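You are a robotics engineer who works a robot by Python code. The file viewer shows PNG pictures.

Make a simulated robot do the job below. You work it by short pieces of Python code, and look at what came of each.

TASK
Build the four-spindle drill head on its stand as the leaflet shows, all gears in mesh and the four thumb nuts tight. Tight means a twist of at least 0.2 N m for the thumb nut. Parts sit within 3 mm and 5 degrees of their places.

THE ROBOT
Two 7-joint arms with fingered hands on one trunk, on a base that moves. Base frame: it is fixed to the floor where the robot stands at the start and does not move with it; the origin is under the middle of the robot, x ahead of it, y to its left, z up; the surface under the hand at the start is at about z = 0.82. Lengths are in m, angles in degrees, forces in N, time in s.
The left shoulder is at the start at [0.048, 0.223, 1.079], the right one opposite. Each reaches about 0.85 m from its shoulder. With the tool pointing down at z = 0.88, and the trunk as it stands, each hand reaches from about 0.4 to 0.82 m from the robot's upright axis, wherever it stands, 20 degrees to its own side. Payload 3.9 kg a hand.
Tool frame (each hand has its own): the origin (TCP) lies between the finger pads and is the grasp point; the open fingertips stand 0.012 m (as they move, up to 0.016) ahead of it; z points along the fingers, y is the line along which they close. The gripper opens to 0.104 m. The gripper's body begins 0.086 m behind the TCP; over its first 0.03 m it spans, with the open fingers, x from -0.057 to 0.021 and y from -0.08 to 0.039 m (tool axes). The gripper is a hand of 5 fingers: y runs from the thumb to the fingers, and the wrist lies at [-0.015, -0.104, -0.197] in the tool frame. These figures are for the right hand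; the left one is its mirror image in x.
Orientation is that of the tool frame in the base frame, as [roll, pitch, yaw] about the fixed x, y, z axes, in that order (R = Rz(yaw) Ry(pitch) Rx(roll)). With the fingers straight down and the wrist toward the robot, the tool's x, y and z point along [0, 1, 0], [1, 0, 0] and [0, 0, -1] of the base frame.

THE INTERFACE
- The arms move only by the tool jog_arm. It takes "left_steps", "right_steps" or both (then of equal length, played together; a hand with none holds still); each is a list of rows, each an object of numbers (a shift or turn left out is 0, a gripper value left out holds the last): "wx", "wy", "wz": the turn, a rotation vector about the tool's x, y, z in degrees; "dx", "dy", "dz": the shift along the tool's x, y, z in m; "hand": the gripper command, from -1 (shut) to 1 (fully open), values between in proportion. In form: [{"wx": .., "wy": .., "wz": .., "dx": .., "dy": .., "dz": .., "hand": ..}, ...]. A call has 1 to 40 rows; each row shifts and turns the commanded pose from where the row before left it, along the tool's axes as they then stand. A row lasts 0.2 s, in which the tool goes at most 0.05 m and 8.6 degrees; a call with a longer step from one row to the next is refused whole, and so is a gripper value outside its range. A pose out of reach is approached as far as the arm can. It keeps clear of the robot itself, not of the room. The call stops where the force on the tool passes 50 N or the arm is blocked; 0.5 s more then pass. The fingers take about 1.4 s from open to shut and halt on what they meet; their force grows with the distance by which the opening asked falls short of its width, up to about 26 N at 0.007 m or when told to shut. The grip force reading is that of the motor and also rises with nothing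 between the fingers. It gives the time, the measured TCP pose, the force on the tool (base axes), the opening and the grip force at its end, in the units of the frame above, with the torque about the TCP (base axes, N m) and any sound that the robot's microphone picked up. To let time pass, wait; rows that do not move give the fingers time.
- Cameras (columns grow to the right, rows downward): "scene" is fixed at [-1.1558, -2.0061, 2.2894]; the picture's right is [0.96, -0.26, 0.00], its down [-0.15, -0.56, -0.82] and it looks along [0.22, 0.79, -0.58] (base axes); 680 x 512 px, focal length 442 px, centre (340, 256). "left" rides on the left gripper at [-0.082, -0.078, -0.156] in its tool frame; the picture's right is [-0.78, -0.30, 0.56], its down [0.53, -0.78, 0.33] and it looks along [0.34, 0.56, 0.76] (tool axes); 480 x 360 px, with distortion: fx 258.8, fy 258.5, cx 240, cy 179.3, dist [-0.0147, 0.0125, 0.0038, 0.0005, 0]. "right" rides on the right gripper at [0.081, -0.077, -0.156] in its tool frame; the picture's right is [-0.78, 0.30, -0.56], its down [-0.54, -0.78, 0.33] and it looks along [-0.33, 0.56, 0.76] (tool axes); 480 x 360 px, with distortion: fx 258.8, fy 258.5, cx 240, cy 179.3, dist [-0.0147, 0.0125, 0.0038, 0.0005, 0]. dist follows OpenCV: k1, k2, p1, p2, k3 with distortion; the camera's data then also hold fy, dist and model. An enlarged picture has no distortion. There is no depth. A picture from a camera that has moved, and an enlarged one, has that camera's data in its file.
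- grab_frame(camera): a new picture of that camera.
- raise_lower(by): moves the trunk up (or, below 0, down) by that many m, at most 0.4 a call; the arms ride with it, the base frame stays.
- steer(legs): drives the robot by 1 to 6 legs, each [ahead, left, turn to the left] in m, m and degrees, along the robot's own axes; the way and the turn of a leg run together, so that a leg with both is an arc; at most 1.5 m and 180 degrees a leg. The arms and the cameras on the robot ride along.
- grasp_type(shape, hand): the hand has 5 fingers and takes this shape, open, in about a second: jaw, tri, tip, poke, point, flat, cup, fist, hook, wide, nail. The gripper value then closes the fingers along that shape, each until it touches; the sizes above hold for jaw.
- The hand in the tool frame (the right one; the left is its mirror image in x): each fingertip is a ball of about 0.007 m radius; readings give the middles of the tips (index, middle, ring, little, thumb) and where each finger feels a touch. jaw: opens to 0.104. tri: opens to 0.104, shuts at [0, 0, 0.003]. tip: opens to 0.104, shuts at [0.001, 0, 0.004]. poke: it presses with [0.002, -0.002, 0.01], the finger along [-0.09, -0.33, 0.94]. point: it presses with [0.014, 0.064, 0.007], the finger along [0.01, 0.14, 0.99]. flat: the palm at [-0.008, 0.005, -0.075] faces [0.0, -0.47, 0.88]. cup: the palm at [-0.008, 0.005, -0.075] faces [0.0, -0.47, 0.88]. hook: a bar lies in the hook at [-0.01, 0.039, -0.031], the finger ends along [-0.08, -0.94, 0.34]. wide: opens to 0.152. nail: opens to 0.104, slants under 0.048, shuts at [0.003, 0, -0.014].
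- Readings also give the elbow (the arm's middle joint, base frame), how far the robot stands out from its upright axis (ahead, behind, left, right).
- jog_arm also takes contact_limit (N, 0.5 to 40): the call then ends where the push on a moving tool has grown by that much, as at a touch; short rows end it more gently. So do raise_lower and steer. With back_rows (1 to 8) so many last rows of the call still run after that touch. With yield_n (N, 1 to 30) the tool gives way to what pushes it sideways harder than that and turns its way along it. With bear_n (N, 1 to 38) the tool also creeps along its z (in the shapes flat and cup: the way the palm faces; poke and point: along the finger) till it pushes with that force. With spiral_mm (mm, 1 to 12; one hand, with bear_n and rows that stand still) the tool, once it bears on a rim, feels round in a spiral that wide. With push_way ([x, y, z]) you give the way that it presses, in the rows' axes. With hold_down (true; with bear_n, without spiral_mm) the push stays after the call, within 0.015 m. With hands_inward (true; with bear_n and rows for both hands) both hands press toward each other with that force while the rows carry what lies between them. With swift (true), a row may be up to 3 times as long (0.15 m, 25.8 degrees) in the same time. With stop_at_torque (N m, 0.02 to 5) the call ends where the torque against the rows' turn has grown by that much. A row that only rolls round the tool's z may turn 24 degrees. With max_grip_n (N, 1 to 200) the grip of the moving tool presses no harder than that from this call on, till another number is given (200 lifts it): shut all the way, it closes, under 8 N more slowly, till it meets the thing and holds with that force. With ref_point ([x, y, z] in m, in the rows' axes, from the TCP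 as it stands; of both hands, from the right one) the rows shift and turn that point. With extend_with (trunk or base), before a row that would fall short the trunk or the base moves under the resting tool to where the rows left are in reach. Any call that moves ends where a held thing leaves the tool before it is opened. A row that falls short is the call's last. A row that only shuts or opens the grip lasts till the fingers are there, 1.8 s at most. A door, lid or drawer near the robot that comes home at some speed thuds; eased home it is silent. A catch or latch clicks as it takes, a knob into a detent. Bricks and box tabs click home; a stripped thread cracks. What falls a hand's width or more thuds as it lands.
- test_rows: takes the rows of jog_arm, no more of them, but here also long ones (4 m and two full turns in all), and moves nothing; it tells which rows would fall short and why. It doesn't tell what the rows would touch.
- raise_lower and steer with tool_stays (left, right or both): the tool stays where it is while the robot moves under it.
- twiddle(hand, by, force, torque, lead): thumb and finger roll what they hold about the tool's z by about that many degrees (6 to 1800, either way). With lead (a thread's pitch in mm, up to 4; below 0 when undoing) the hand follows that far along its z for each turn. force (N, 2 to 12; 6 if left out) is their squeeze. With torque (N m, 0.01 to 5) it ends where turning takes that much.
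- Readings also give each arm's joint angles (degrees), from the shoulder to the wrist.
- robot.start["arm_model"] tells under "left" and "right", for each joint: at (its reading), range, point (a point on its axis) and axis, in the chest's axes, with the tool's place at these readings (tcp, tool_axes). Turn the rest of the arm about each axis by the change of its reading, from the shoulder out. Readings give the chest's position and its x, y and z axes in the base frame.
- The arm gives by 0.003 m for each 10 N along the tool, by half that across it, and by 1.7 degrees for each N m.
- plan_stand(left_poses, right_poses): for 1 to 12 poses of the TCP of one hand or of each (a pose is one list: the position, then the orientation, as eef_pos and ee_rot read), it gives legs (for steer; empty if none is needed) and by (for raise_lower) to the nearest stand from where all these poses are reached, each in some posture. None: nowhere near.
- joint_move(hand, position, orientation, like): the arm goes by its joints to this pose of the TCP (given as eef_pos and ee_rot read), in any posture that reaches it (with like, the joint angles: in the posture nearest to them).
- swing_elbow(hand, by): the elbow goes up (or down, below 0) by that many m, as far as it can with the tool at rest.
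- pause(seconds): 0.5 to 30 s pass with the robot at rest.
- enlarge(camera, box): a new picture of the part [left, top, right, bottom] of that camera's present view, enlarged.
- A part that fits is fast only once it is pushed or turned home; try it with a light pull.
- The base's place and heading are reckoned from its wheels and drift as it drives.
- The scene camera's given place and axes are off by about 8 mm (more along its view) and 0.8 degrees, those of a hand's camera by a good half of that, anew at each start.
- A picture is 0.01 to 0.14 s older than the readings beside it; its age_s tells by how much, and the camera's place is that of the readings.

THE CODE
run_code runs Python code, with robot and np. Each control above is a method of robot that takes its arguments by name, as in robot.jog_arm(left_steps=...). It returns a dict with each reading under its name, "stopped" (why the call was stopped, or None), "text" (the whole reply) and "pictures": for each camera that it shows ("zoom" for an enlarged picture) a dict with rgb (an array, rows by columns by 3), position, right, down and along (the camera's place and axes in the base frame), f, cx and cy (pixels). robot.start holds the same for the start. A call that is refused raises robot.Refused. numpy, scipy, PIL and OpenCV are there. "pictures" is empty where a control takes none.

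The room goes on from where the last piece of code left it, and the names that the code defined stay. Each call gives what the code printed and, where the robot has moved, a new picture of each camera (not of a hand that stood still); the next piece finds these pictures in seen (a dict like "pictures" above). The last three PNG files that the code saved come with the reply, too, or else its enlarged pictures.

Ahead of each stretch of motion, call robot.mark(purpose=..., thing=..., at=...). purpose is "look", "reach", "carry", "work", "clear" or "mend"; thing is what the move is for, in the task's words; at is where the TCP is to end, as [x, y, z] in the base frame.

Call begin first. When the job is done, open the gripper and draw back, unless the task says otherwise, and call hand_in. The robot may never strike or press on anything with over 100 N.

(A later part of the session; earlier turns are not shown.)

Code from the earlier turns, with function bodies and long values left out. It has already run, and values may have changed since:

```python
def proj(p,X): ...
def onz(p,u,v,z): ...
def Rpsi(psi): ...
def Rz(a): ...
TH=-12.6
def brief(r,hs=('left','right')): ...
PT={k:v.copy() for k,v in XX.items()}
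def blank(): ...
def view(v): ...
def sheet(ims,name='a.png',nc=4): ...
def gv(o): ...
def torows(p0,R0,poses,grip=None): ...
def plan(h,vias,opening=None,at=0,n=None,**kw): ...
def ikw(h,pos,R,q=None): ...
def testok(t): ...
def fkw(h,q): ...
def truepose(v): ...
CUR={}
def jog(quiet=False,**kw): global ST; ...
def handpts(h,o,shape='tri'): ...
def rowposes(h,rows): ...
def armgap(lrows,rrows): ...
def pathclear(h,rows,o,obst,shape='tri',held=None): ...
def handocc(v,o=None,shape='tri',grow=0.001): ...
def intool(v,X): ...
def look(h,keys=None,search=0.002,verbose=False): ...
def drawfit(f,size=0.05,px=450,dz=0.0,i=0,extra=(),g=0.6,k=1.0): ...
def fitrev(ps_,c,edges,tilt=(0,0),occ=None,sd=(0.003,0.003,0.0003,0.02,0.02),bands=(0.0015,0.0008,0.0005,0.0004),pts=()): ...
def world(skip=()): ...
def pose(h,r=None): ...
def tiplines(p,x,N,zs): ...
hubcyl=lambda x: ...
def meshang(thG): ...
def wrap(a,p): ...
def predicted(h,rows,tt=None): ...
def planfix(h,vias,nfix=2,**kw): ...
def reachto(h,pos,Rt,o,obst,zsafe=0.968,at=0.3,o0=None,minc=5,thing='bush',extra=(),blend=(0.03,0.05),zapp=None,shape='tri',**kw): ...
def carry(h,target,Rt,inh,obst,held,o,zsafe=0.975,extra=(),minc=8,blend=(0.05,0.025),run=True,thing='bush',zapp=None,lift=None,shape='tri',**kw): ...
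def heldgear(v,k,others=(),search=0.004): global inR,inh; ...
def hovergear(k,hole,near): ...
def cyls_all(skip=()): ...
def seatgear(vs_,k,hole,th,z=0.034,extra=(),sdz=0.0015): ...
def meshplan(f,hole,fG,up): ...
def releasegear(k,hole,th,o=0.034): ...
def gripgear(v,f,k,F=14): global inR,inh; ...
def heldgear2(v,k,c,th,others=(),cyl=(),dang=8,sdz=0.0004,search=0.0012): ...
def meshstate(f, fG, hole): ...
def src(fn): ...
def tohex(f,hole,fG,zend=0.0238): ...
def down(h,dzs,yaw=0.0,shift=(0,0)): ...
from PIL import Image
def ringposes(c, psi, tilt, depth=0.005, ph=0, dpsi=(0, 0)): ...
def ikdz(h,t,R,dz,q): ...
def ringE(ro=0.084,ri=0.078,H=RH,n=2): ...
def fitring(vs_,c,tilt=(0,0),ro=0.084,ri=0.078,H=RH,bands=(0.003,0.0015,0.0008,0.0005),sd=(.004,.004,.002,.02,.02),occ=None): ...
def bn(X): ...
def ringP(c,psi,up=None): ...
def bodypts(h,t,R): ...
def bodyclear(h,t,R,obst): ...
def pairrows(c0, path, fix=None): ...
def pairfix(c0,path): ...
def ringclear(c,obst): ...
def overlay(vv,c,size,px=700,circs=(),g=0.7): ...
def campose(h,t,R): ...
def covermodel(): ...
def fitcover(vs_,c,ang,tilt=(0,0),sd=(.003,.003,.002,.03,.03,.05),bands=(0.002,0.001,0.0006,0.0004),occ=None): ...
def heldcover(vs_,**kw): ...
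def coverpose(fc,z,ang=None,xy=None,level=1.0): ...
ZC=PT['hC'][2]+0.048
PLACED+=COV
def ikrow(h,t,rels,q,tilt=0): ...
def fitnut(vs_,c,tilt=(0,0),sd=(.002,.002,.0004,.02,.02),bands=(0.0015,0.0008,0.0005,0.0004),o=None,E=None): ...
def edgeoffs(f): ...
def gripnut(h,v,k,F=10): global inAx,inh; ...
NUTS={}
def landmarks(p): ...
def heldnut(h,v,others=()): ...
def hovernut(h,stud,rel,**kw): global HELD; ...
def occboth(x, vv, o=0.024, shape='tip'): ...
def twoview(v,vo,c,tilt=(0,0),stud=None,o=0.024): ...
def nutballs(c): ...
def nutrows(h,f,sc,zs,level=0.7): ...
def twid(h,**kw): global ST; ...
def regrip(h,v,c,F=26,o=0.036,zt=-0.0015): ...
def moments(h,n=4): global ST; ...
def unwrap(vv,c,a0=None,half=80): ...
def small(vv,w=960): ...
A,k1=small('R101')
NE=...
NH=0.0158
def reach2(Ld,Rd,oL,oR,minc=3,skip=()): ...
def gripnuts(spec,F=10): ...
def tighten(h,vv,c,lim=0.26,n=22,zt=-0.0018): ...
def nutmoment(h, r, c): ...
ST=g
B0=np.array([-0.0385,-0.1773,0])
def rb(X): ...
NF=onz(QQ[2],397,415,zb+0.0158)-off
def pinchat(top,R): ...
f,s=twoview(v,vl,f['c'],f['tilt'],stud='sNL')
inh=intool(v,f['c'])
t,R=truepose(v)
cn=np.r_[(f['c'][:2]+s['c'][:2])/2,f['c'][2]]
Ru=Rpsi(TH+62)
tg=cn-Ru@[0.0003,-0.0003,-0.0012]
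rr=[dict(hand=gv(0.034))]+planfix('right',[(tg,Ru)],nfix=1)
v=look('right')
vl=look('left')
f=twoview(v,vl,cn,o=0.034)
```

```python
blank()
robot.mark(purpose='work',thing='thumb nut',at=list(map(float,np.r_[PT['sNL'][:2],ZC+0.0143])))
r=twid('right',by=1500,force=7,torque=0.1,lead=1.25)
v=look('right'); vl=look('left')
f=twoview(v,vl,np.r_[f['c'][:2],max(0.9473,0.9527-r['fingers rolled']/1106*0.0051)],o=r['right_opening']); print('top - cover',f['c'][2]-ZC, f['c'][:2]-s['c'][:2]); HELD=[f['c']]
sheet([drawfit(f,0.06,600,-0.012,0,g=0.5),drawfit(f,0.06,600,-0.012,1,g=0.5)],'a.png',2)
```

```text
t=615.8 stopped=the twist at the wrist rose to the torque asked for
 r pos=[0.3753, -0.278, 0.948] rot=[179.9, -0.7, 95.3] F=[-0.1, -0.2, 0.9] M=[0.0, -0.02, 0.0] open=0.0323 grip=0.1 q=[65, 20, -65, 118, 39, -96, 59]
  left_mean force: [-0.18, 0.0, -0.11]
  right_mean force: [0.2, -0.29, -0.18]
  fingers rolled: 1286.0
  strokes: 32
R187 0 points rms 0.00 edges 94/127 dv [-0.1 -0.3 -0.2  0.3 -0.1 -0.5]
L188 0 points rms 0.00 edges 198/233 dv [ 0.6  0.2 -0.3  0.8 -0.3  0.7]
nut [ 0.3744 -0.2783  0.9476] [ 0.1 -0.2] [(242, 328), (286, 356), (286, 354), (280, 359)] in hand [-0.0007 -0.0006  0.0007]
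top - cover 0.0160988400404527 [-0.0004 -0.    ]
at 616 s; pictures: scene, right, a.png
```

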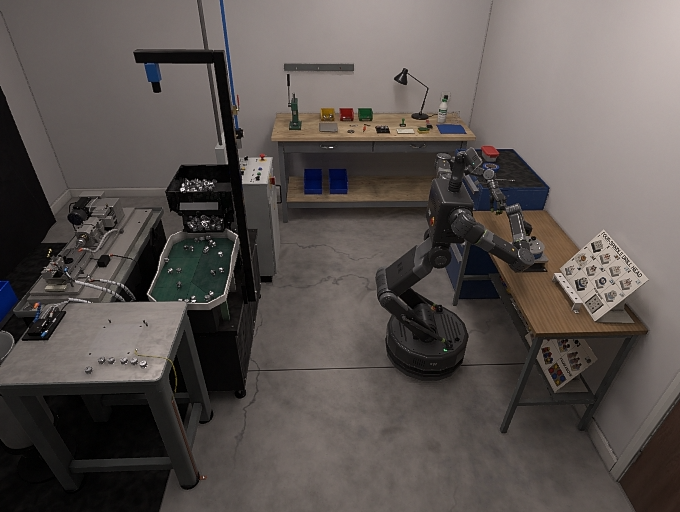

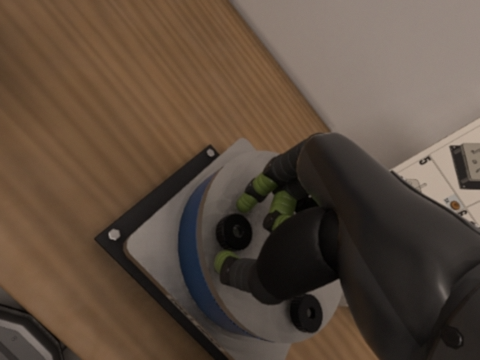

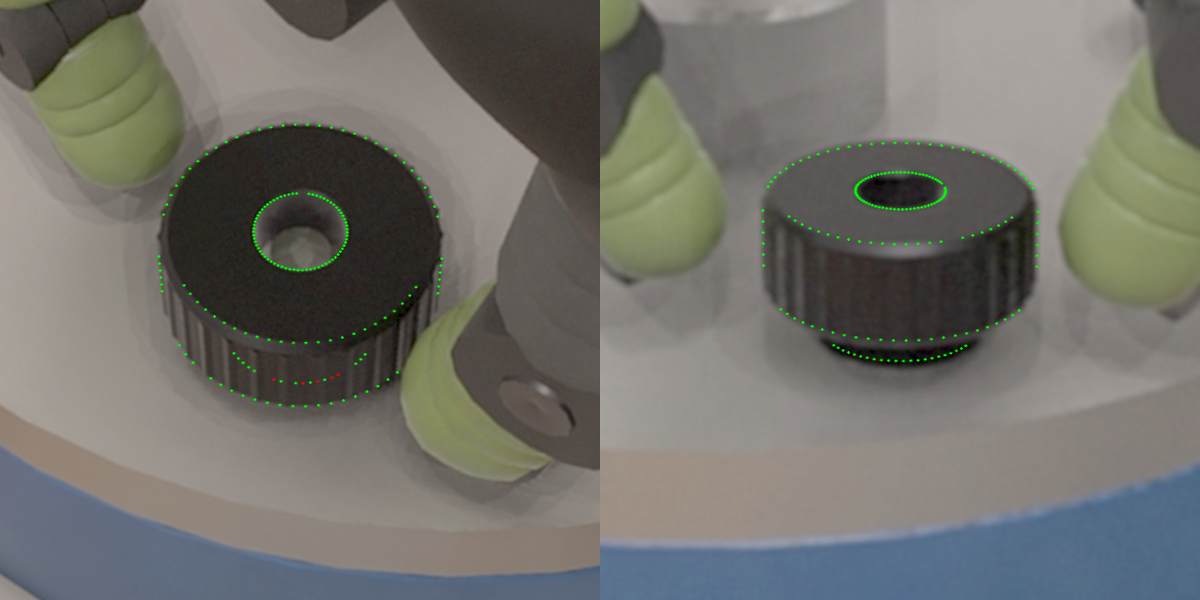

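```python
blank()
cn=np.r_[(f['c'][:2]+s['c'][:2])/2,ZC+0.0159]; POFF=np.array([0.0003,-0.0004,-0.0017])
print(robot.test_rows(right_steps=[dict(wz=2.0)]*20)['text'][:200])
e=intool(v,f['c'])-POFF; print(e)
r=jog(right_steps=[dict(dx=float(e[0]),dy=float(e[1]),dz=float(e[2]))]); v=look('right'); fn=fitnut([v],cn,sd=(.001,.001,.0002,.01,.01)); e=intool(v,fn['c'])-POFF; print(e); vk,ck=v,fn['c']
assert np.abs(e).max()<0.003
r=jog(right_steps=([dict(dx=float(e[0]),dy=float(e[1]),dz=float(e[2]))] if np.abs(e).max()>0.0007 else [])+[dict(hand=-1)],max_grip_n=200); print(np.array(r['right_fingertips'])[[0,4]].ravel())
def turnread(h,deg,c,step=2.0):
    n=int(np.ceil(deg/step)); r=jog(**{h+'_steps':[dict(wz=deg/n)]*n}); d=np.array(r[h+'_eef_pos'])-c; m=nutmoment(h,r,c)
    print('torque %.3f'%m,'tips',np.array(r[h+'_fingertips'])[[0,4]].ravel()); return m
robot.mark(purpose='work',thing='thumb nut',at=list(map(float,cn)))
m=turnread('right',18,cn)
if m>0.265:
    robot.mark(purpose='clear',thing='thumb nut',at=list(map(float,cn))); r=jog(right_steps=[dict(hand=gv(0.038))])
v=look('right'); fn=fitnut([v],cn,sd=(.001,.001,.0002,.01,.01),o=0.02); print(intool(v,fn['c']))
A,a0=unwrap(vk,ck); Image.fromarray(np.vstack([A,unwrap(v,fn['c'],a0)[0]])).save('b.png')
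```

```text
every row is in reach
right fingertips at the last pose, as now bent (base frame): [[0.395, -0.291, 0.944], [0.367, -0.284, 0.995], [0.355, -0.295, 1.003], [0.348, -0.304, 1.01], [0.356, -0.264, 0.945
[-0.001  -0.0002  0.0024]
t=616.3 stopped=None
 r pos=[0.3762, -0.28, 0.9471] rot=[179.9, -0.7, 95.3] F=[-0.2, -0.2, 0.3] M=[0.02, 0.02, 0.01] open=0.0323 grip=0.0 q=[65, 20, -65, 118, 38, -96, 59]
  right joints allow a turn about the tool's z of: [110.0, -220.0]
R189 0 points rms 0.00 edges 91/122 dv [-0.6 -0.4 -0.1 -0.1  0.1 -0.6]
[ 0.0005 -0.0004  0.0004]
t=617.7 stopped=None
 r pos=[0.3765, -0.2795, 0.9466] rot=[179.9, -0.7, 95.4] F=[0.6, 2.0, 0.9] M=[0.02, 0.01, 0.07] open=0.0191 grip=26.4 q=[65, 20, -65, 118, 38, -96, 58]
  left_mean force: [0.0, 0.11, 0.01]
  right_mean force: [0.29, 0.23, 0.17]
  right_touch: [[-0.0001, 0.0118, 0.0031], None, None, None, [-0.0002, -0.0144, 0.0029]]
  right joints allow a turn about the tool's z of: [110.0, -220.0]
[ 0.0007  0.0154  0.0038 -0.0014 -0.0192  0.003 ]
t=620.0 stopped=None
 r pos=[0.376, -0.2802, 0.945] rot=[179.9, -0.5, 77.7] F=[0.9, -2.7, 1.5] M=[0.0, -0.02, 0.11] open=0.0183 grip=25.8 q=[66, 15, -68, 117, 33, -108, 76]
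  right_touch: [[-0.0006, 0.012, 0.0047], None, None, None, [-0.0025, -0.0142, 0.0025]]
  right joints allow a turn about the tool's z of: [90.0, -240.0]
torque 0.108 tips [ 0.0002  0.0161  0.0037 -0.0048 -0.0175  0.0025]
R190 0 points rms 0.00 edges 86/103 dv [-0.4 -1.3  0.  -0.5 -0.  -0.7]
[ 0.0018 -0.0015 -0.0022]
at 620 s; pictures: scene, right, a.png, b.png
```

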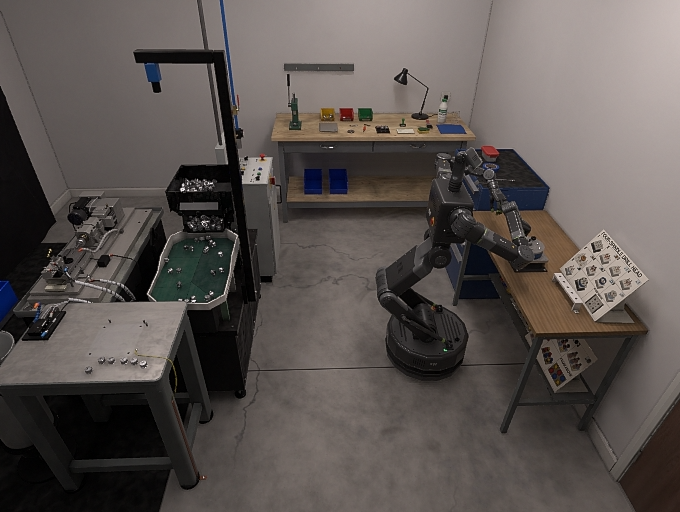

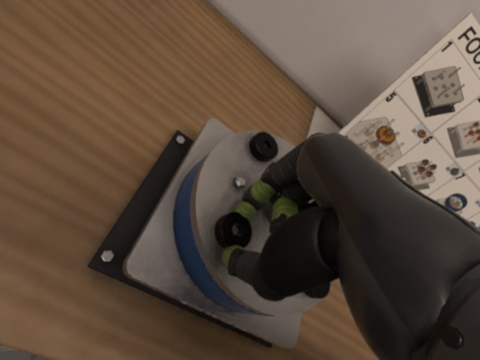

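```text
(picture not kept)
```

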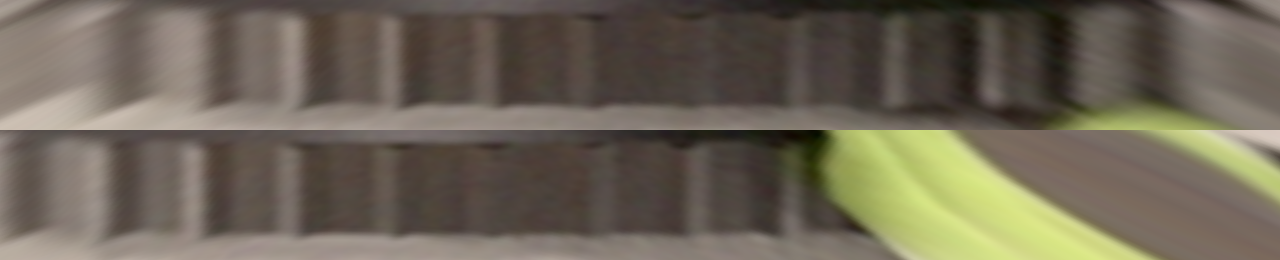

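```python
blank()
def turnread(h,deg,c,step=2.0,shift=(0,0,0)):
    n=int(np.ceil(deg/step)); r=jog(**{h+'_steps':[dict(wz=deg/n,dx=shift[0]/n,dy=shift[1]/n,dz=shift[2]/n)]*n}); m=nutmoment(h,r,c)
    print('torque %.3f'%m,'tips',np.array(r[h+'_fingertips'])[[0,4]].ravel()); return m
def afterturn(h,m,c,lim=0.265):
    global v,fn
    if m>lim:
        robot.mark(purpose='clear',thing='thumb nut',at=list(map(float,c))); jog(**{h+'_steps':[dict(hand=gv(0.038))]})
    v=look(h); fn=fitnut([v],c,sd=(.001,.001,.0002,.01,.01),o=0.02); print(intool(v,fn['c'])); KN.append(unwrap(v,fn['c'],a0-20)[0]); Image.fromarray(np.vstack(KN)).save('b.png')
KN=[unwrap(vk,ck,a0-20)[0],unwrap(v,fn['c'],a0-20)[0]]
m=turnread('right',14,cn,shift=(0.001,-0.0006,-0.0003)); afterturn('right',m,cn)
```

```text
t=621.9 stopped=None
 r pos=[0.3751, -0.2791, 0.9459] rot=[-180.0, -0.7, 63.7] F=[-0.1, -3.7, -0.8] M=[0.0, -0.03, 0.23] open=0.0181 grip=26.2 q=[75, 13, -77, 114, 40, -112, 96]
  right_touch: [[0.0005, 0.0118, 0.0041], None, None, None, [0.001, -0.0135, 0.0029]]
  right joints allow a turn about the tool's z of: [80.0, -250.0]
torque 0.228 tips [ 0.0008  0.016   0.0043  0.0012 -0.0192  0.0029]
R191 0 points rms 0.00 edges 81/86 dv [-0.2 -0.5 -0.1 -0.3 -0.2 -0.5]
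[ 0.0006 -0.0009 -0.0018]
at 622 s; pictures: scene, right, a.png, b.png
```

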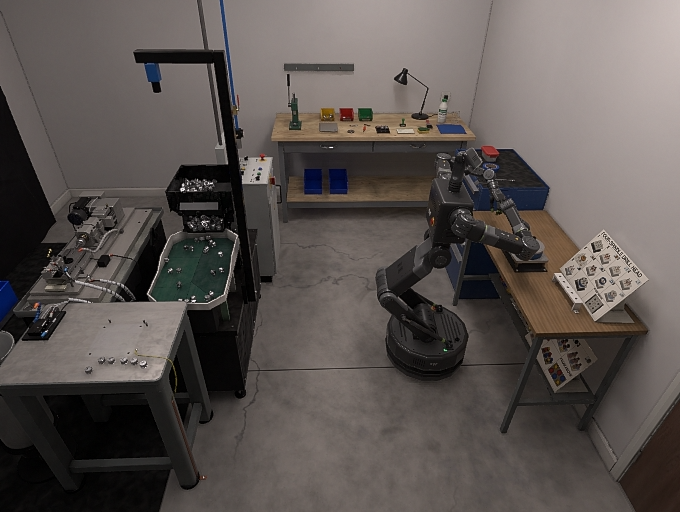

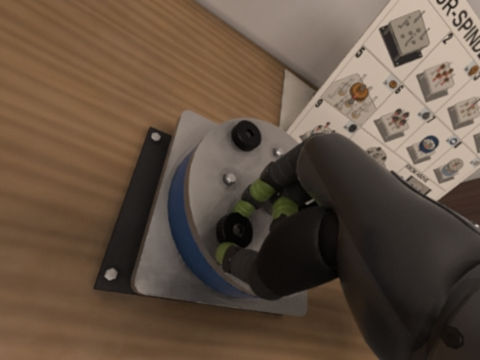

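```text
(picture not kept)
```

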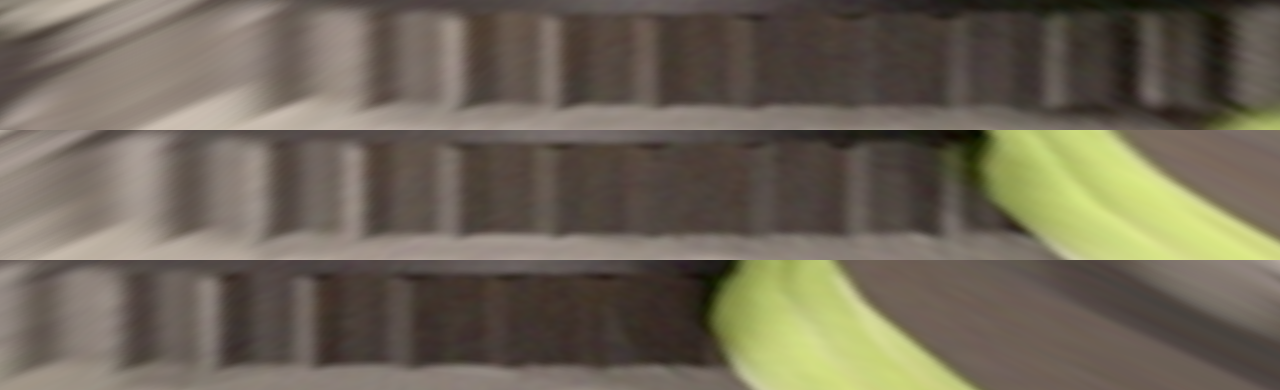

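```python
blank()
print(robot.test_rows(right_steps=[dict(wz=1.8)]*5)['text'][:150])
m=turnread('right',9,cn,shift=(0.0002,-0.0003,0)); afterturn('right',m,cn,0.25)
```

```text
every row is in reach
right fingertips at the last pose, as now bent (base frame): [[0.388, -0.286, 0.942], [0.367, -0.284, 1.005], [0.357, -0.297, 1.
t=623.4 stopped=None
 r pos=[0.3751, -0.2787, 0.9459] rot=[-179.6, -0.5, 54.8] F=[0.3, -3.6, -0.2] M=[-0.04, -0.03, 0.28] open=0.0181 grip=26.3 q=[82, 12, -84, 111, 47, -112, 109]
  right_touch: [[0.0004, 0.012, 0.0041], None, None, None, [0.001, -0.0139, 0.0031]]
  right joints allow a turn about the tool's z of: [70.0, -260.0]
torque 0.279 tips [ 0.0008  0.016   0.0043  0.0012 -0.0192  0.0029]
t=624.9 stopped=None
 r pos=[0.3751, -0.278, 0.947] rot=[-179.5, -0.6, 54.5] F=[-0.8, 0.0, -0.4] M=[0.01, 0.03, -0.01] open=0.0378 grip=0.0 q=[82, 11, -83, 111, 47, -112, 109]
  left_mean force: [0.15, 0.01, 0.08]
  right_mean force: [0.44, -0.44, 0.05]
  right joints allow a turn about the tool's z of: [70.0, -260.0]
R192 0 points rms 0.00 edges 82/88 dv [-0.4 -0.5 -0.5  0.1  0.2 -0.7]
[-0.0008  0.0004 -0.0012]
at 625 s; pictures: scene, right, a.png, b.png
```

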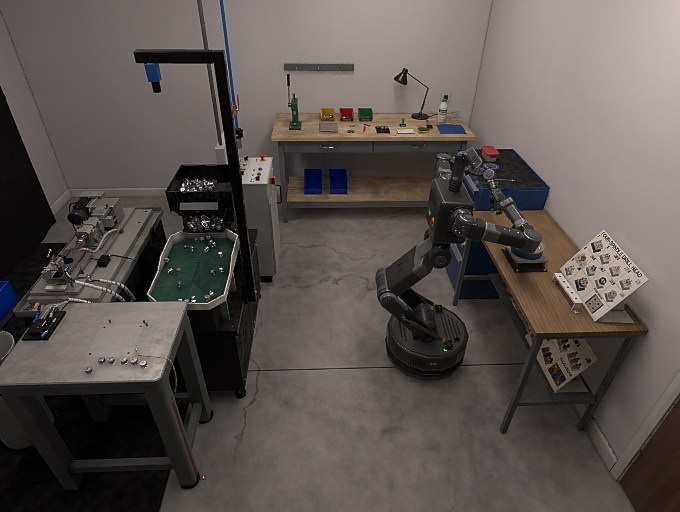

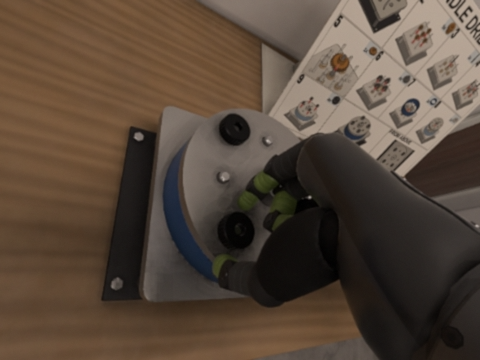

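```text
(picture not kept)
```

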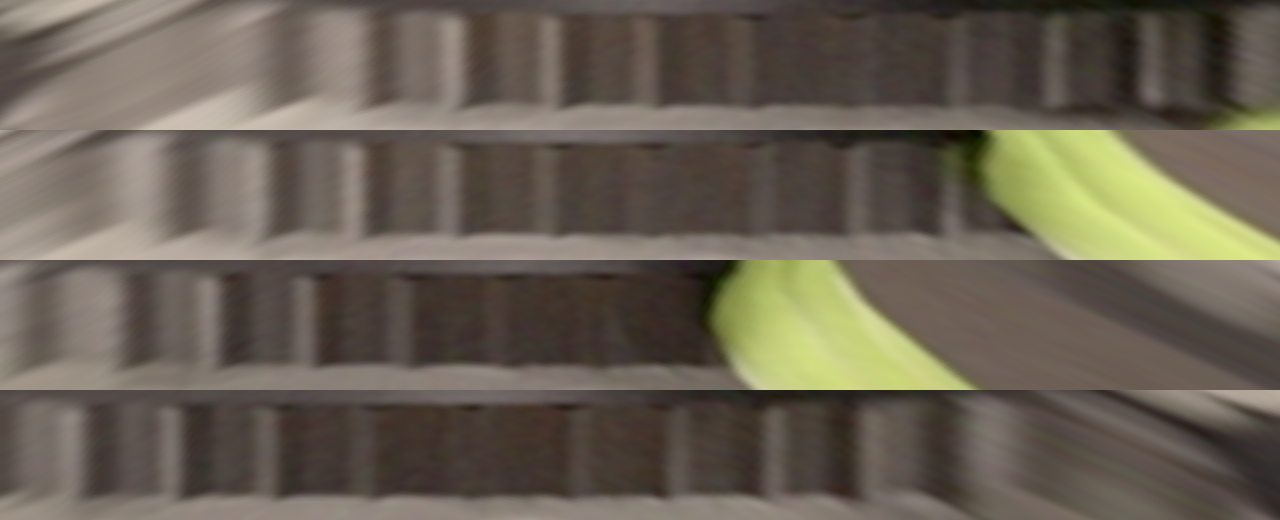

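```python
blank()
NUTS['sNL']=cn.copy(); HELD=[]; PLACED.append(('nutNL',cn.copy(),0.0137))
def fromrb(x,y,z): return B0+Rz(-15.4)@np.array([x,y,z],float)
# bench front edge from pictures
p=view('R167'); kk=k1
for uv in((134,5),(85,270),(35,560)): print('edge',rb(onz(p,uv[0]/kk,uv[1]/kk,0.8195)))
for dz in(-0.15,-0.2,-0.25):
    o=[]
    for ps in(45,60,75,90,105,120):
        a=ikdz('right',NF,Rpsi(-15.4+ps),dz,[10,20,-20,50,20,0,0]); el=fkw('right',a[0])[2][3]+[0,0,dz]; o.append('%d: %.0f/%.0f el %s'%(ps,a[1]*1000,a[2],np.round(rb(el),2)))
    print(dz,' | '.join(o))
tr,Rr_=pose('right'); PSF=-15.4+85
vias=[([tr[0],tr[1],0.992],None),(fromrb(0.33,-0.30,0.985),Rpsi(TH+25)),(fromrb(0.19,-0.40,0.90),Rpsi(TH+60)),(fromrb(0.17,-0.36,0.70),Rpsi(PSF)),(fromrb(0.172,-0.13,0.56),None)]
rr=plan('right',vias,blend=[0.02,0.06,0.06,0.08]); tt=robot.test_rows(right_steps=rr); print(len(rr),tt['text'])
print(pathclear('right',rr,0.038,world(),'tip'))
q=ST['right_joint angles']
for t,R in rowposes('right',rr)[::2]:
    q,e,m=ikw('right',t,R,q); P=fkw('right',q)[2]; Wp=t+handpts('right',0.038,'tip')[0]@R.T
    print(np.round(rb(t),2),'max x %.2f'%max(rb(w)[0] for w in Wp),'elbow',np.round(rb(P[3]),2),'wrist',np.round(rb(P[5]),2),np.round(q),'%.0f/%.0f'%(e*1000,m))
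```

```text
edge [0.3076 0.0676 0.8195]
edge [ 0.3172 -0.1331  0.8195]
edge [ 0.3254 -0.2781  0.8195]
-0.15 45: 0/43 el [-0.02 -0.32  0.71] | 60: 0/49 el [ 0.04 -0.35  0.71] | 75: 0/50 el [ 0.11 -0.35  0.73] | 90: 0/47 el [ 0.13 -0.34  0.73] | 105: 0/46 el [ 0.12 -0.33  0.72] | 120: 0/42 el [ 0.13 -0.31  0.72]
-0.2 45: 0/48 el [-0.05 -0.35  0.67] | 60: 0/56 el [ 0.02 -0.38  0.68] | 75: 0/57 el [ 0.1  -0.39  0.7 ] | 90: 0/30 el [ 0.17 -0.38  0.72] | 105: 0/35 el [ 0.18 -0.37  0.71] | 120: 0/52 el [ 0.13 -0.36  0.69]
-0.25 45: 0/49 el [-0.06 -0.37  0.64] | 60: 0/52 el [-0.   -0.41  0.65] | 75: 0/54 el [ 0.06 -0.42  0.66] | 90: 0/55 el [ 0.12 -0.42  0.67] | 105: 0/11 el [ 0.24 -0.37  0.72] | 120: 0/50 el [ 0.16 -0.4   0.67]
27 every row is in reach
right fingertips at the last pose, as now bent (base frame): [[0.104, -0.325, 0.554], [0.101, -0.356, 0.607], [0.116, -0.365, 0.617], [0.127, -0.37, 0.622], [0.086, -0.375, 0.555]]
[  5   7  23  30  32  35  59  91 125 153 180 204 226 251 273 285 281 273 259 239 216 194 175 162 156 155 154]
[0.42 0.01 0.95] max x 0.46 elbow [ 0.34 -0.26  1.24] wrist [0.32 0.03 1.15] [ 106.   10. -106.  111.   67.  -91.  123.] 0/24
[ 0.42 -0.01  0.99] max x 0.46 elbow [ 0.33 -0.29  1.27] wrist [0.31 0.   1.19] [ 113.   16. -105.  117.   70.  -90.  119.] 0/25
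[ 0.39 -0.09  0.99] max x 0.43 elbow [ 0.29 -0.4   1.23] wrist [ 0.29 -0.1   1.19] [107.  37. -99. 133.  61. -88. 102.] 0/11
[ 0.37 -0.17  0.99] max x 0.41 elbow [ 0.2  -0.5   1.17] wrist [ 0.27 -0.2   1.19] [ 93.  61. -86. 142.  59. -82.  75.] 0/2
[ 0.34 -0.25  0.99] max x 0.38 elbow [ 0.07 -0.55  1.16] wrist [ 0.25 -0.3   1.18] [ 75.  85. -67. 142.  70. -65.  42.] 0/2
[ 0.3  -0.32  0.97] max x 0.34 elbow [-0.04 -0.54  1.21] wrist [ 0.22 -0.39  1.16] [ 63. 106. -66. 138.  93. -44.  -1.] 0/6
[ 0.24 -0.36  0.93] max x 0.28 elbow [-0.1  -0.52  1.21] wrist [ 0.19 -0.45  1.13] [ 76. 117. -88. 134. 113. -46. -46.] 0/10
[ 0.19 -0.39  0.87] max x 0.24 elbow [-0.11 -0.52  1.2 ] wrist [ 0.16 -0.49  1.07] [  76.  119. -101.  127.  122.  -50.  -79.] 0/17
[ 0.18 -0.38  0.79] max x 0.22 elbow [-0.04 -0.54  1.2 ] wrist [ 0.17 -0.48  0.99] [  59.  107. -104.  121.  127.  -36.  -98.] 0/23
[ 0.17 -0.35  0.71] max x 0.21 elbow [ 0.03 -0.55  1.16] wrist [ 0.17 -0.46  0.91] [  24.   93.  -81.  114.  132.  -26. -110.] 0/30
[ 0.17 -0.29  0.66] max x 0.21 elbow [ 0.03 -0.54  1.08] wrist [ 0.18 -0.4   0.86] [ -2.  78. -56. 112. 102. -25. -87.] 0/32
[ 0.17 -0.22  0.61] max x 0.21 elbow [ 0.03 -0.51  1.01] wrist [ 0.18 -0.32  0.81] [  2.  64. -60. 109.  76. -27. -65.] 0/35
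[ 0.17 -0.15  0.57] max x 0.21 elbow [ 0.04 -0.46  0.94] wrist [ 0.18 -0.26  0.77] [  3.  51. -62. 103.  61. -30. -54.] 0/41
[ 0.17 -0.13  0.56] max x 0.21 elbow [ 0.03 -0.44  0.92] wrist [ 0.18 -0.24  0.76] [  2.  46. -61. 100.  57. -31. -53.] 0/44
at 625 s; pictures: scene, a.png
```

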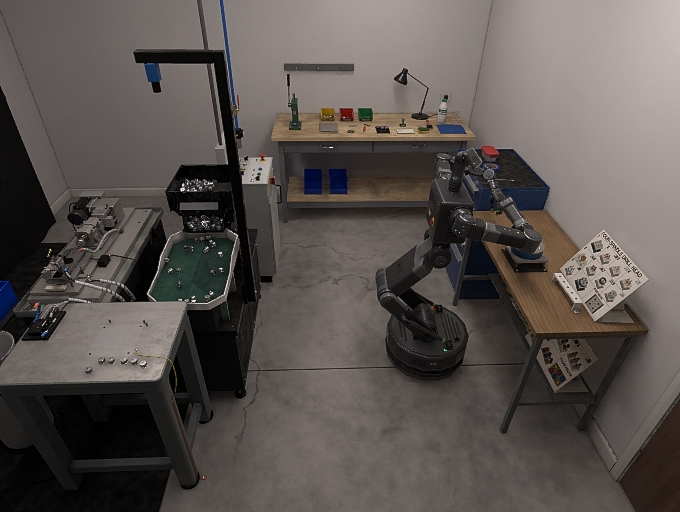

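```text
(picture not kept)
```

```python
blank()
PSF=-15.4+75
vias=[([tr[0],tr[1],0.992],None),(fromrb(0.39,-0.30,0.985),Rpsi(TH+25)),(fromrb(0.20,-0.45,0.90),Rpsi(TH+58)),(fromrb(0.17,-0.38,0.70),Rpsi(PSF)),(fromrb(0.172,-0.125,0.55),None)]
rr=plan('right',vias,blend=[0.02,0.08,0.06,0.09],vmax=0.046); tt=robot.test_rows(right_steps=rr); print(len(rr),tt['text'][:100])
pc=pathclear('right',rr,0.038,world(),'tip'); print(pc,armgap(None,rr))
def benchgap(h,t,R,o=0.04):
    P,Rr=handpts(h,o,'tri'); W=np.vstack([t+P@R.T,bodypts(h,t,R)[0]]); Rr=np.r_[Rr,bodypts(h,t,R)[1]]; n=np.array([bn(w)[0] for w in W]); dh=0.308-n; dv=W[:,2]-0.8195
    return (np.where((dh>0)&(dv>0),np.hypot(dh,dv),np.maximum(dh,dv))-Rr).min()
bg=[round(1000*benchgap('right',*x)) for x in rowposes('right',rr)]; print(bg)
assert testok(tt) and pc.min()>=4 and min(bg)>40
robot.mark(purpose='mend',thing='thumb nut',at=list(map(float,NF)))
r=jog(right_steps=rr); print(rb(r['right_elbow']))
assert r['stopped'] is None
r=robot.grasp_type(shape='tri',hand='right'); ST=r; CUR.pop('right',None)
v=look('right'); A,k=small(v); Image.fromarray(A).save('b.png'); print(proj(view(v),NF)*k)
```

```text
27 every row is in reach
right fingertips at the last pose, as now bent (base frame): [[0.109, -0.322, 
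[  5   7  24  26  32  41  67 100 138 172 198 221 248 278 305 313 305 295 277 253 226 200 178 162 154 152 152] [ 99 112 147 191 240 292 336 336 336 336 336 336 336 336 336 336 336 336 336 336 336 336 336 336 336 336 336]
[123, 146, 161, 160, 158, 157, 156, 155, 149, 139, 127, 112, 105, 110, 112, 103, 93, 90, 92, 93, 92, 90, 88, 85, 83, 82, 82]
t=631.0 stopped=None
 r pos=[0.0951, -0.3441, 0.5493] rot=[-179.9, 0.2, 149.8] F=[-0.7, -0.5, 0.4] M=[-0.01, 0.02, 0.02] open=0.0376 grip=0.1 q=[46, 42, -126, 99, 148, 19, -106]
  right joints allow a turn about the tool's z of: [210.0, -230.0]
[ 0.1918 -0.4312  0.9689]
R193 0 points rms 0.00 edges - dv [0. 0. 0. 0. 0. 0.]
[[278.4676 504.5784]]
at 632 s; pictures: scene, right, a.png, b.png
```

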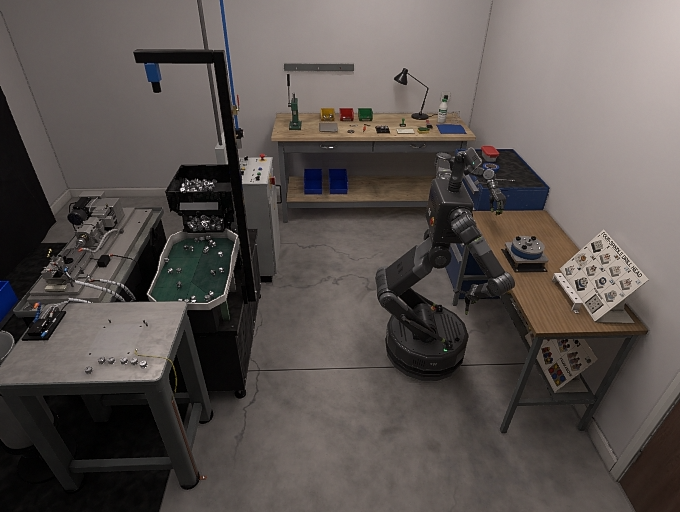

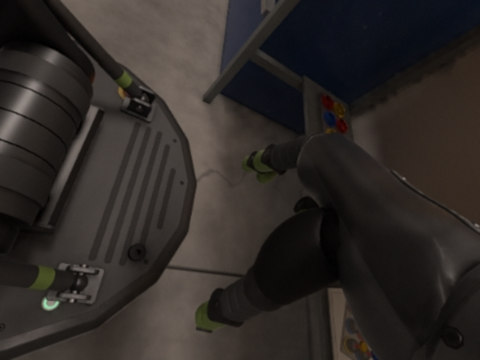

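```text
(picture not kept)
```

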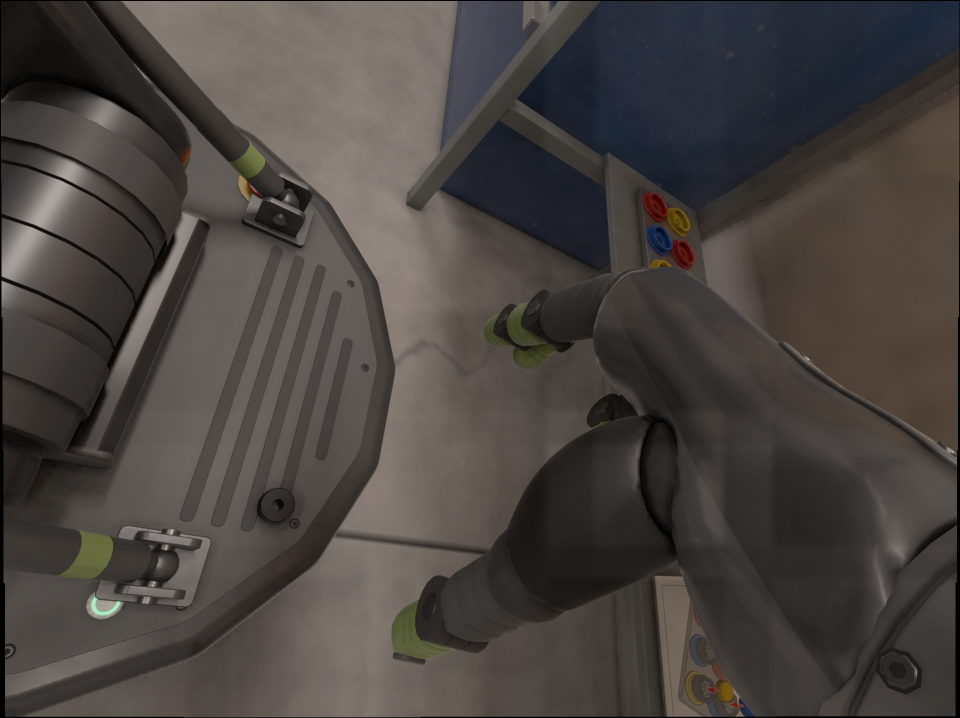

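```python
blank()
print(robot.start['chest position'],robot.start['chest axes'],robot.start['trunk travel left (down, up)'])
print(rb(ST['chest position']),[np.round(Rz(15.4)@np.array(a),3) for a in ST['chest axes']],ST['trunk travel left (down, up)'])
q=np.array(ST['right_joint angles']); print(rb(fkw('right',q)[2][3]),rb(ST['right_elbow']),rb(ST['left_elbow']))
fq=fitnut([v],NF,sd=(.003,.003,.0005,.003,.003),bands=(0.003,0.0015,0.001)); print(fq['c'],NF,fq['good'])
t,R=pose('right'); rows=torows(t,R,[(t+(NF-t)*u,R) for u in np.linspace(0,1,8)[1:]]); print(robot.test_rows(right_steps=rows)['text'])
sheet([drawfit(fq,0.08,600,0,g=0.5)],'a.png',1)
```

```text
[0.0084, -0.0034, 1.0838] [[0.9913, 0.0003, -0.1319], [0.0, 1.0, 0.0022], [0.1319, -0.0022, 0.9913]] [-0.2, 0.191]
[-0.0155 -0.0013  1.1669] [array([ 0.999,  0.001, -0.044]), array([-0.001,  1.   , -0.001]), array([0.045, 0.001, 0.999])] [-0.282, 0.11]
[ 0.1896 -0.429   0.9732] [ 0.1925 -0.4325  0.9702] [0.0678 0.5437 1.167 ]
[ 0.0975 -0.3279  0.2646] [ 0.098  -0.3281  0.2644] (156, 163)
right hand would fall short: row 5, 6, 7 (row 5: the arm is stretched; short by 0.007 m and 0.0 degrees; the last pose is in reach with the trunk moved by -0.1 m; with extend_with the robot looks for a place from which the rows are in reach)
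right fingertips at the last pose, as now bent (base frame): [[0.121, -0.274, 0.26], [0.136, -0.283, 0.259], [0.116, -0.348, 0.318], [0.126, -0.355, 0.325], [0.069, -0.38, 0.261]]
at 632 s; pictures: scene, a.png
```

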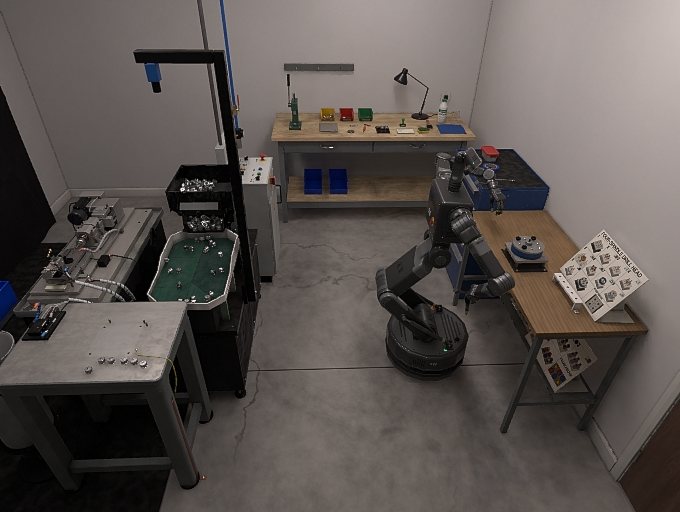

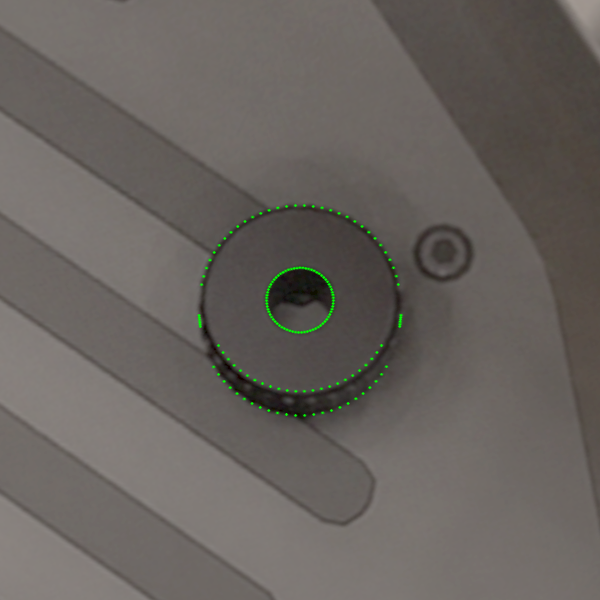

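```python
blank()
PT['nutF']=fq['c'].copy()
r=robot.raise_lower(by=-0.12,tool_stays='left'); ST=r; CUR.clear(); brief(r); print(rb(r['right_elbow']),rb(r['left_elbow']),rb(r['chest position']))
v=look('right'); fq=fitnut([v],PT['nutF'],sd=(.004,.004,.001,.003,.003),bands=(0.004,0.002,0.001)); print(fq['c'],fq['good'])
t,R=pose('right'); Rn=Rpsi(PSF); gR=fq['c']+[0,0,0.004]-Rn@[0,0.0005,0]
rr=planfix('right',[(gR+[0,0,0.06],Rn),(gR,None)],blend=0.04,opening=0.042,at=0.0,vmax=0.03); tt=robot.test_rows(right_steps=rr); print(len(rr),tt['text'])
sheet([drawfit(fq,0.08,600,0,g=0.5)],'a.png',1)
```

```text
t=634.6 stopped=None
 l pos=[0.37, -0.0311, 0.9758] rot=[167.8, -0.1, 3.3] F=[-0.1, 0.8, 0.2] M=[0.0, 0.01, -0.01] open=0.0398 grip=0.1 q=[113, 89, -79, 125, 131, -67, -34]
 r pos=[0.0961, -0.3453, 0.4297] rot=[-180.0, 0.2, 149.8] F=[0.1, -1.0, -0.4] M=[-0.04, -0.02, -0.02] open=0.0986 grip=0.1 q=[60, 37, -142, 104, 137, 31, -89]
[ 0.2611 -0.41    0.8523] [0.0885 0.5468 1.0458] [ 0.0274 -0.0011  1.0428]
R194 0 points rms 0.00 edges - dv [0. 0. 0. 0. 0. 0.]
[ 0.0983 -0.3282  0.2656] (156, 163)
drift [ 0.1 -0.3  0.1]
9 every row is in reach
right fingertips at the last pose, as now bent (base frame): [[0.119, -0.273, 0.265], [0.135, -0.282, 0.264], [0.115, -0.347, 0.323], [0.125, -0.354, 0.33], [0.067, -0.379, 0.266]]
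at 635 s; pictures: scene, right, a.png
```

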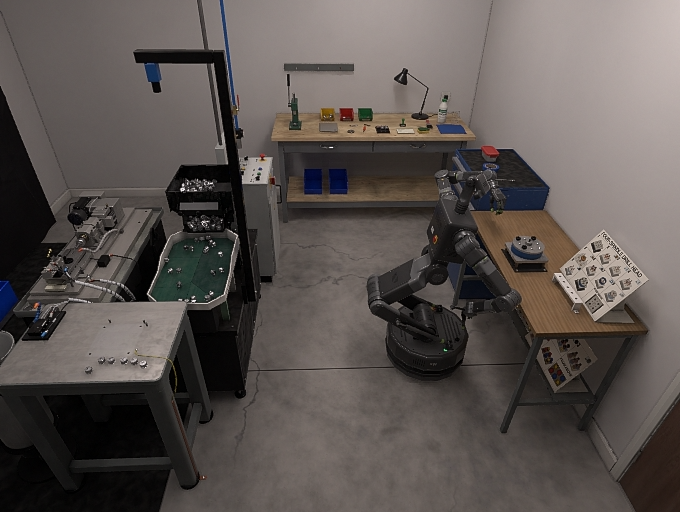

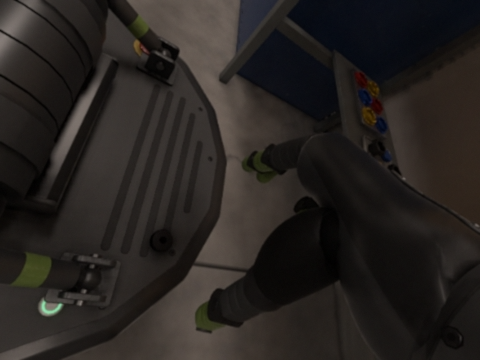

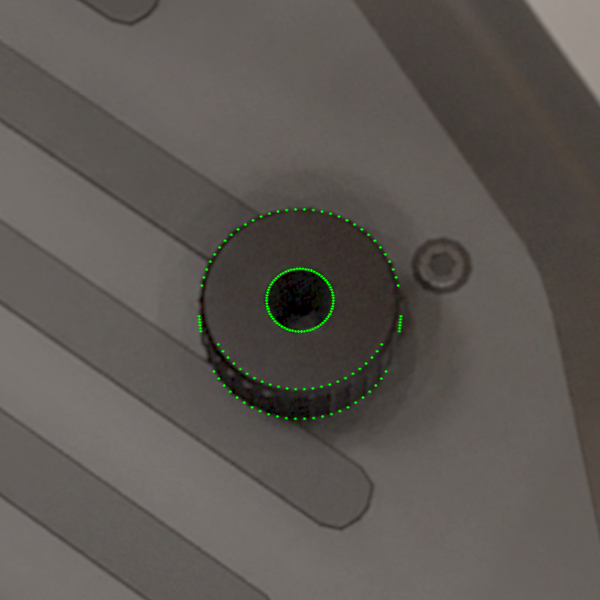

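```python
blank()
r=robot.swing_elbow(hand='right',by=-0.035); ST=r; CUR.pop('right',None); brief(r,['right']); print(rb(r['right_elbow']))
```

```text
t=636.0 stopped=None
 r pos=[0.0957, -0.3455, 0.4295] rot=[-180.0, 0.1, 149.8] F=[-0.6, 0.2, -0.7] M=[-0.01, 0.01, -0.03] open=0.0986 grip=0.0 q=[38, 49, -109, 104, 162, 19, -134]
[ 0.1679 -0.4586  0.8254]
at 636 s; pictures: scene, a.png
```

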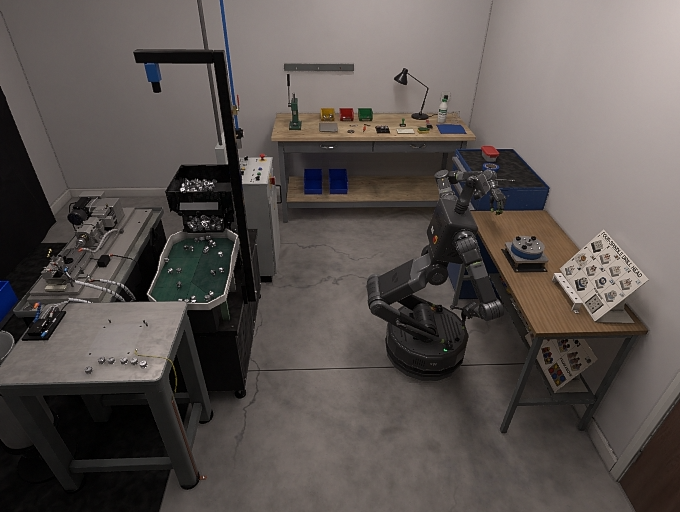

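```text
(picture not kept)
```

```python
blank()
v=look('right'); fq=fitnut([v],fq['c'],sd=(.004,.004,.001,.003,.003),bands=(0.003,0.002,0.001)); print(fq['c'],fq['good'])
gR=np.r_[fq['c'][:2],0.265]+[0,0,0.006]-Rn@[0,0.0005,0]
rr=planfix('right',[(gR+[0,0,0.06],Rn),(gR,None)],blend=0.04,opening=0.042,at=0.0,vmax=0.024); tt=robot.test_rows(right_steps=rr); print(len(rr),tt['text'][:300])
q=ST['right_joint angles']
for t,R in rowposes('right',rr):
    q,e,m=ikw('right',t,R,q); print(np.round(rb(fkw('right',q)[2][3]),2),np.round(q),end=' ; ')
assert testok(tt)
robot.mark(purpose='mend',thing='thumb nut',at=list(map(float,gR)))
r=jog(right_steps=rr); print(rb(r['right_elbow']))
v=look('right'); fq=fitnut([v],fq['c'],sd=(.004,.004,.002,.003,.003),bands=(0.003,0.0015,0.0008,0.0005)); print(fq['c'],fq['good'],intool(v,fq['c']))
sheet([drawfit(fq,0.1,700,0,g=0.45)],'a.png',1)
```

```text
R195 0 points rms 0.00 edges - dv [0. 0. 0. 0. 0. 0.]
[ 0.0983 -0.3284  0.2664] (155, 163)
drift [ 0.2 -0.3 -0.5]
10 every row is in reach
right fingertips at the last pose, as now bent (base frame): [[0.12, -0.273, 0.267], [0.135, -0.282, 0.266], [0.115, -0.347, 0.325], [0.125, -0.354, 0.332], [0.067, -0.379, 0.268]]
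[ 0.22 -0.44  0.84] [  51.   43. -127.  103.  144.   24. -105.] ; [ 0.21 -0.43  0.83] [  49.   42. -126.  100.  142.   23. -104.] ; [ 0.21 -0.42  0.82] [  46.   41. -124.   96.  140.   21. -102.] ; [ 0.2  -0.41  0.8 ] [  42.   38. -120.   90.  136.   19.  -99.] ; [ 0.18 -0.4   0.79] [  38.   36. -116.   84.  130.   16.  -96.] ; [ 0.17 -0.39  0.77] [  33.   34. -110.   77.  123.   12.  -91.] ; [ 0.14 -0.38  0.76] [ 26.  32. -99.  69. 107.   6. -83.] ; [ 0.03 -0.34  0.73] [  3.  23. -52.  62.  84. -18. -95.] ; [ 0.02 -0.32  0.72] [   1.   19.  -44.   58.   85.  -22. -104.] ; [ 0.02 -0.31  0.72] [   0.   18.  -41.   56.   85.  -23. -106.] ; t=639.1 stopped=None
 r pos=[0.0972, -0.3273, 0.2698] rot=[180.0, 0.1, 149.3] F=[0.0, -0.6, 0.8] M=[0.0, 0.01, -0.03] open=0.0408 grip=0.1 q=[13, 25, -74, 56, 126, -8, -121]
  right joints allow a turn about the tool's z of: [50.0, -160.0]
[ 0.0844 -0.3442  0.7314]
R196 0 points rms 0.00 edges - dv [0. 0. 0. 0. 0. 0.]
[ 0.0987 -0.3289  0.2631] (130, 163) [-0.0001 -0.0008  0.0066]
at 639 s; pictures: scene, right, a.png
```

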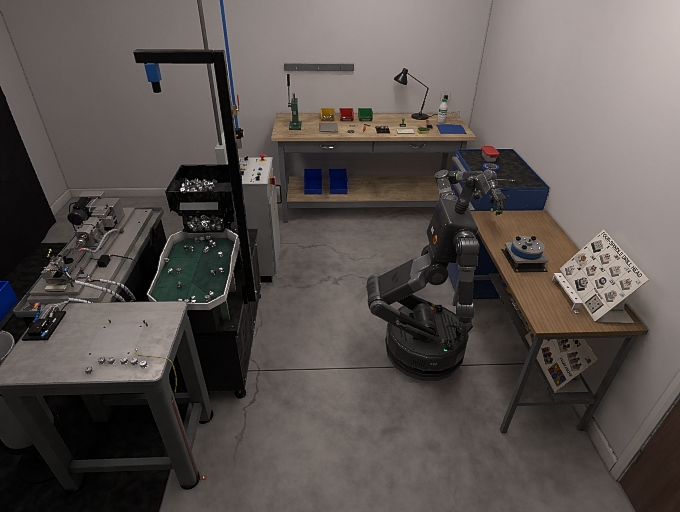

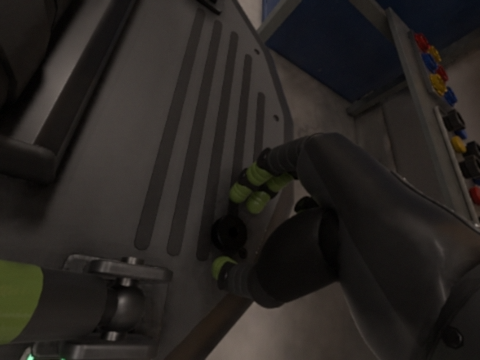

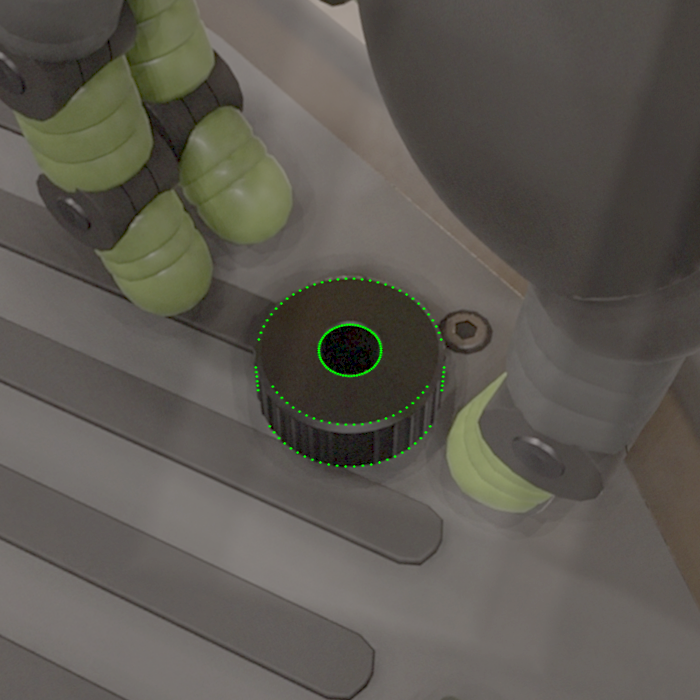

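```python
blank()
e=intool(v,fq['c'])-[0,0.0006,-0.0005]
rows=[dict(dx=float(e[0]*0.6),dy=float(e[1]*0.6),dz=float(e[2]*0.35),hand=gv(0.035)),dict(dx=float(e[0]*0.4),dy=float(e[1]*0.4),dz=float(e[2]*0.35)),dict(dz=float(e[2]*0.3))]
print(robot.test_rows(right_steps=rows)['text'][:60])
r=jog(right_steps=rows,contact_limit=4)
assert r['stopped'] is None
r=jog(right_steps=[dict(hand=-1)],max_grip_n=12); print(np.array(r['right_fingertips'])[[0,1,4]])
v=look('right'); f=fitrev([view(v)],fq['c'],NE,(0,0),[handocc(v,o=0.024,grow=0)],(.003,.003,.002,.02,.02),(0.002,0.001,0.0006,0.0004)); inh=intool(v,f['c']); inAx=truepose(v)[1].T@[0,0,1.]
print(f['c'],np.degrees(f['tilt']),f['good'],inh)
sheet([drawfit(f,0.08,700,0,g=0.45)],'a.png',1)
```

```text
every row is in reach
right fingertips at the last pose, as 
t=639.9 stopped=None
 r pos=[0.0972, -0.329, 0.2657] rot=[180.0, 0.1, 149.3] F=[0.6, 0.0, 0.0] M=[-0.03, 0.0, 0.05] open=0.0360 grip=0.0 q=[12, 24, -71, 54, 126, -10, -124]
  right joints allow a turn about the tool's z of: [50.0, -140.0]
t=641.5 stopped=None
 r pos=[0.0973, -0.3289, 0.2657] rot=[180.0, 0.1, 149.3] F=[0.0, -0.2, -0.2] M=[-0.01, 0.0, 0.0] open=0.0214 grip=8.6 q=[12, 24, -71, 54, 126, -10, -124]
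  left_mean force: [-0.11, 0.1, -0.05]
  right_mean force: [-0.04, -0.12, 0.14]
  right_touch: [[0.007, 0.0104, 0.0038], [-0.0053, 0.0114, 0.0035], None, None, [-0.0003, -0.0142, 0.0024]]
  right joints allow a turn about the tool's z of: [50.0, -140.0]
[[ 0.0087  0.0163  0.0034]
 [-0.0076  0.0148  0.0028]
 [ 0.0004 -0.0198  0.0014]]
R197 0 points rms 0.00 edges - dv [0. 0. 0. 0. 0. 0.]
[ 0.0974 -0.3297  0.2635] [-0.1416  0.5413] (107, 141) [ 0.     -0.0002  0.0016]
at 641 s; pictures: scene, right, a.png
```

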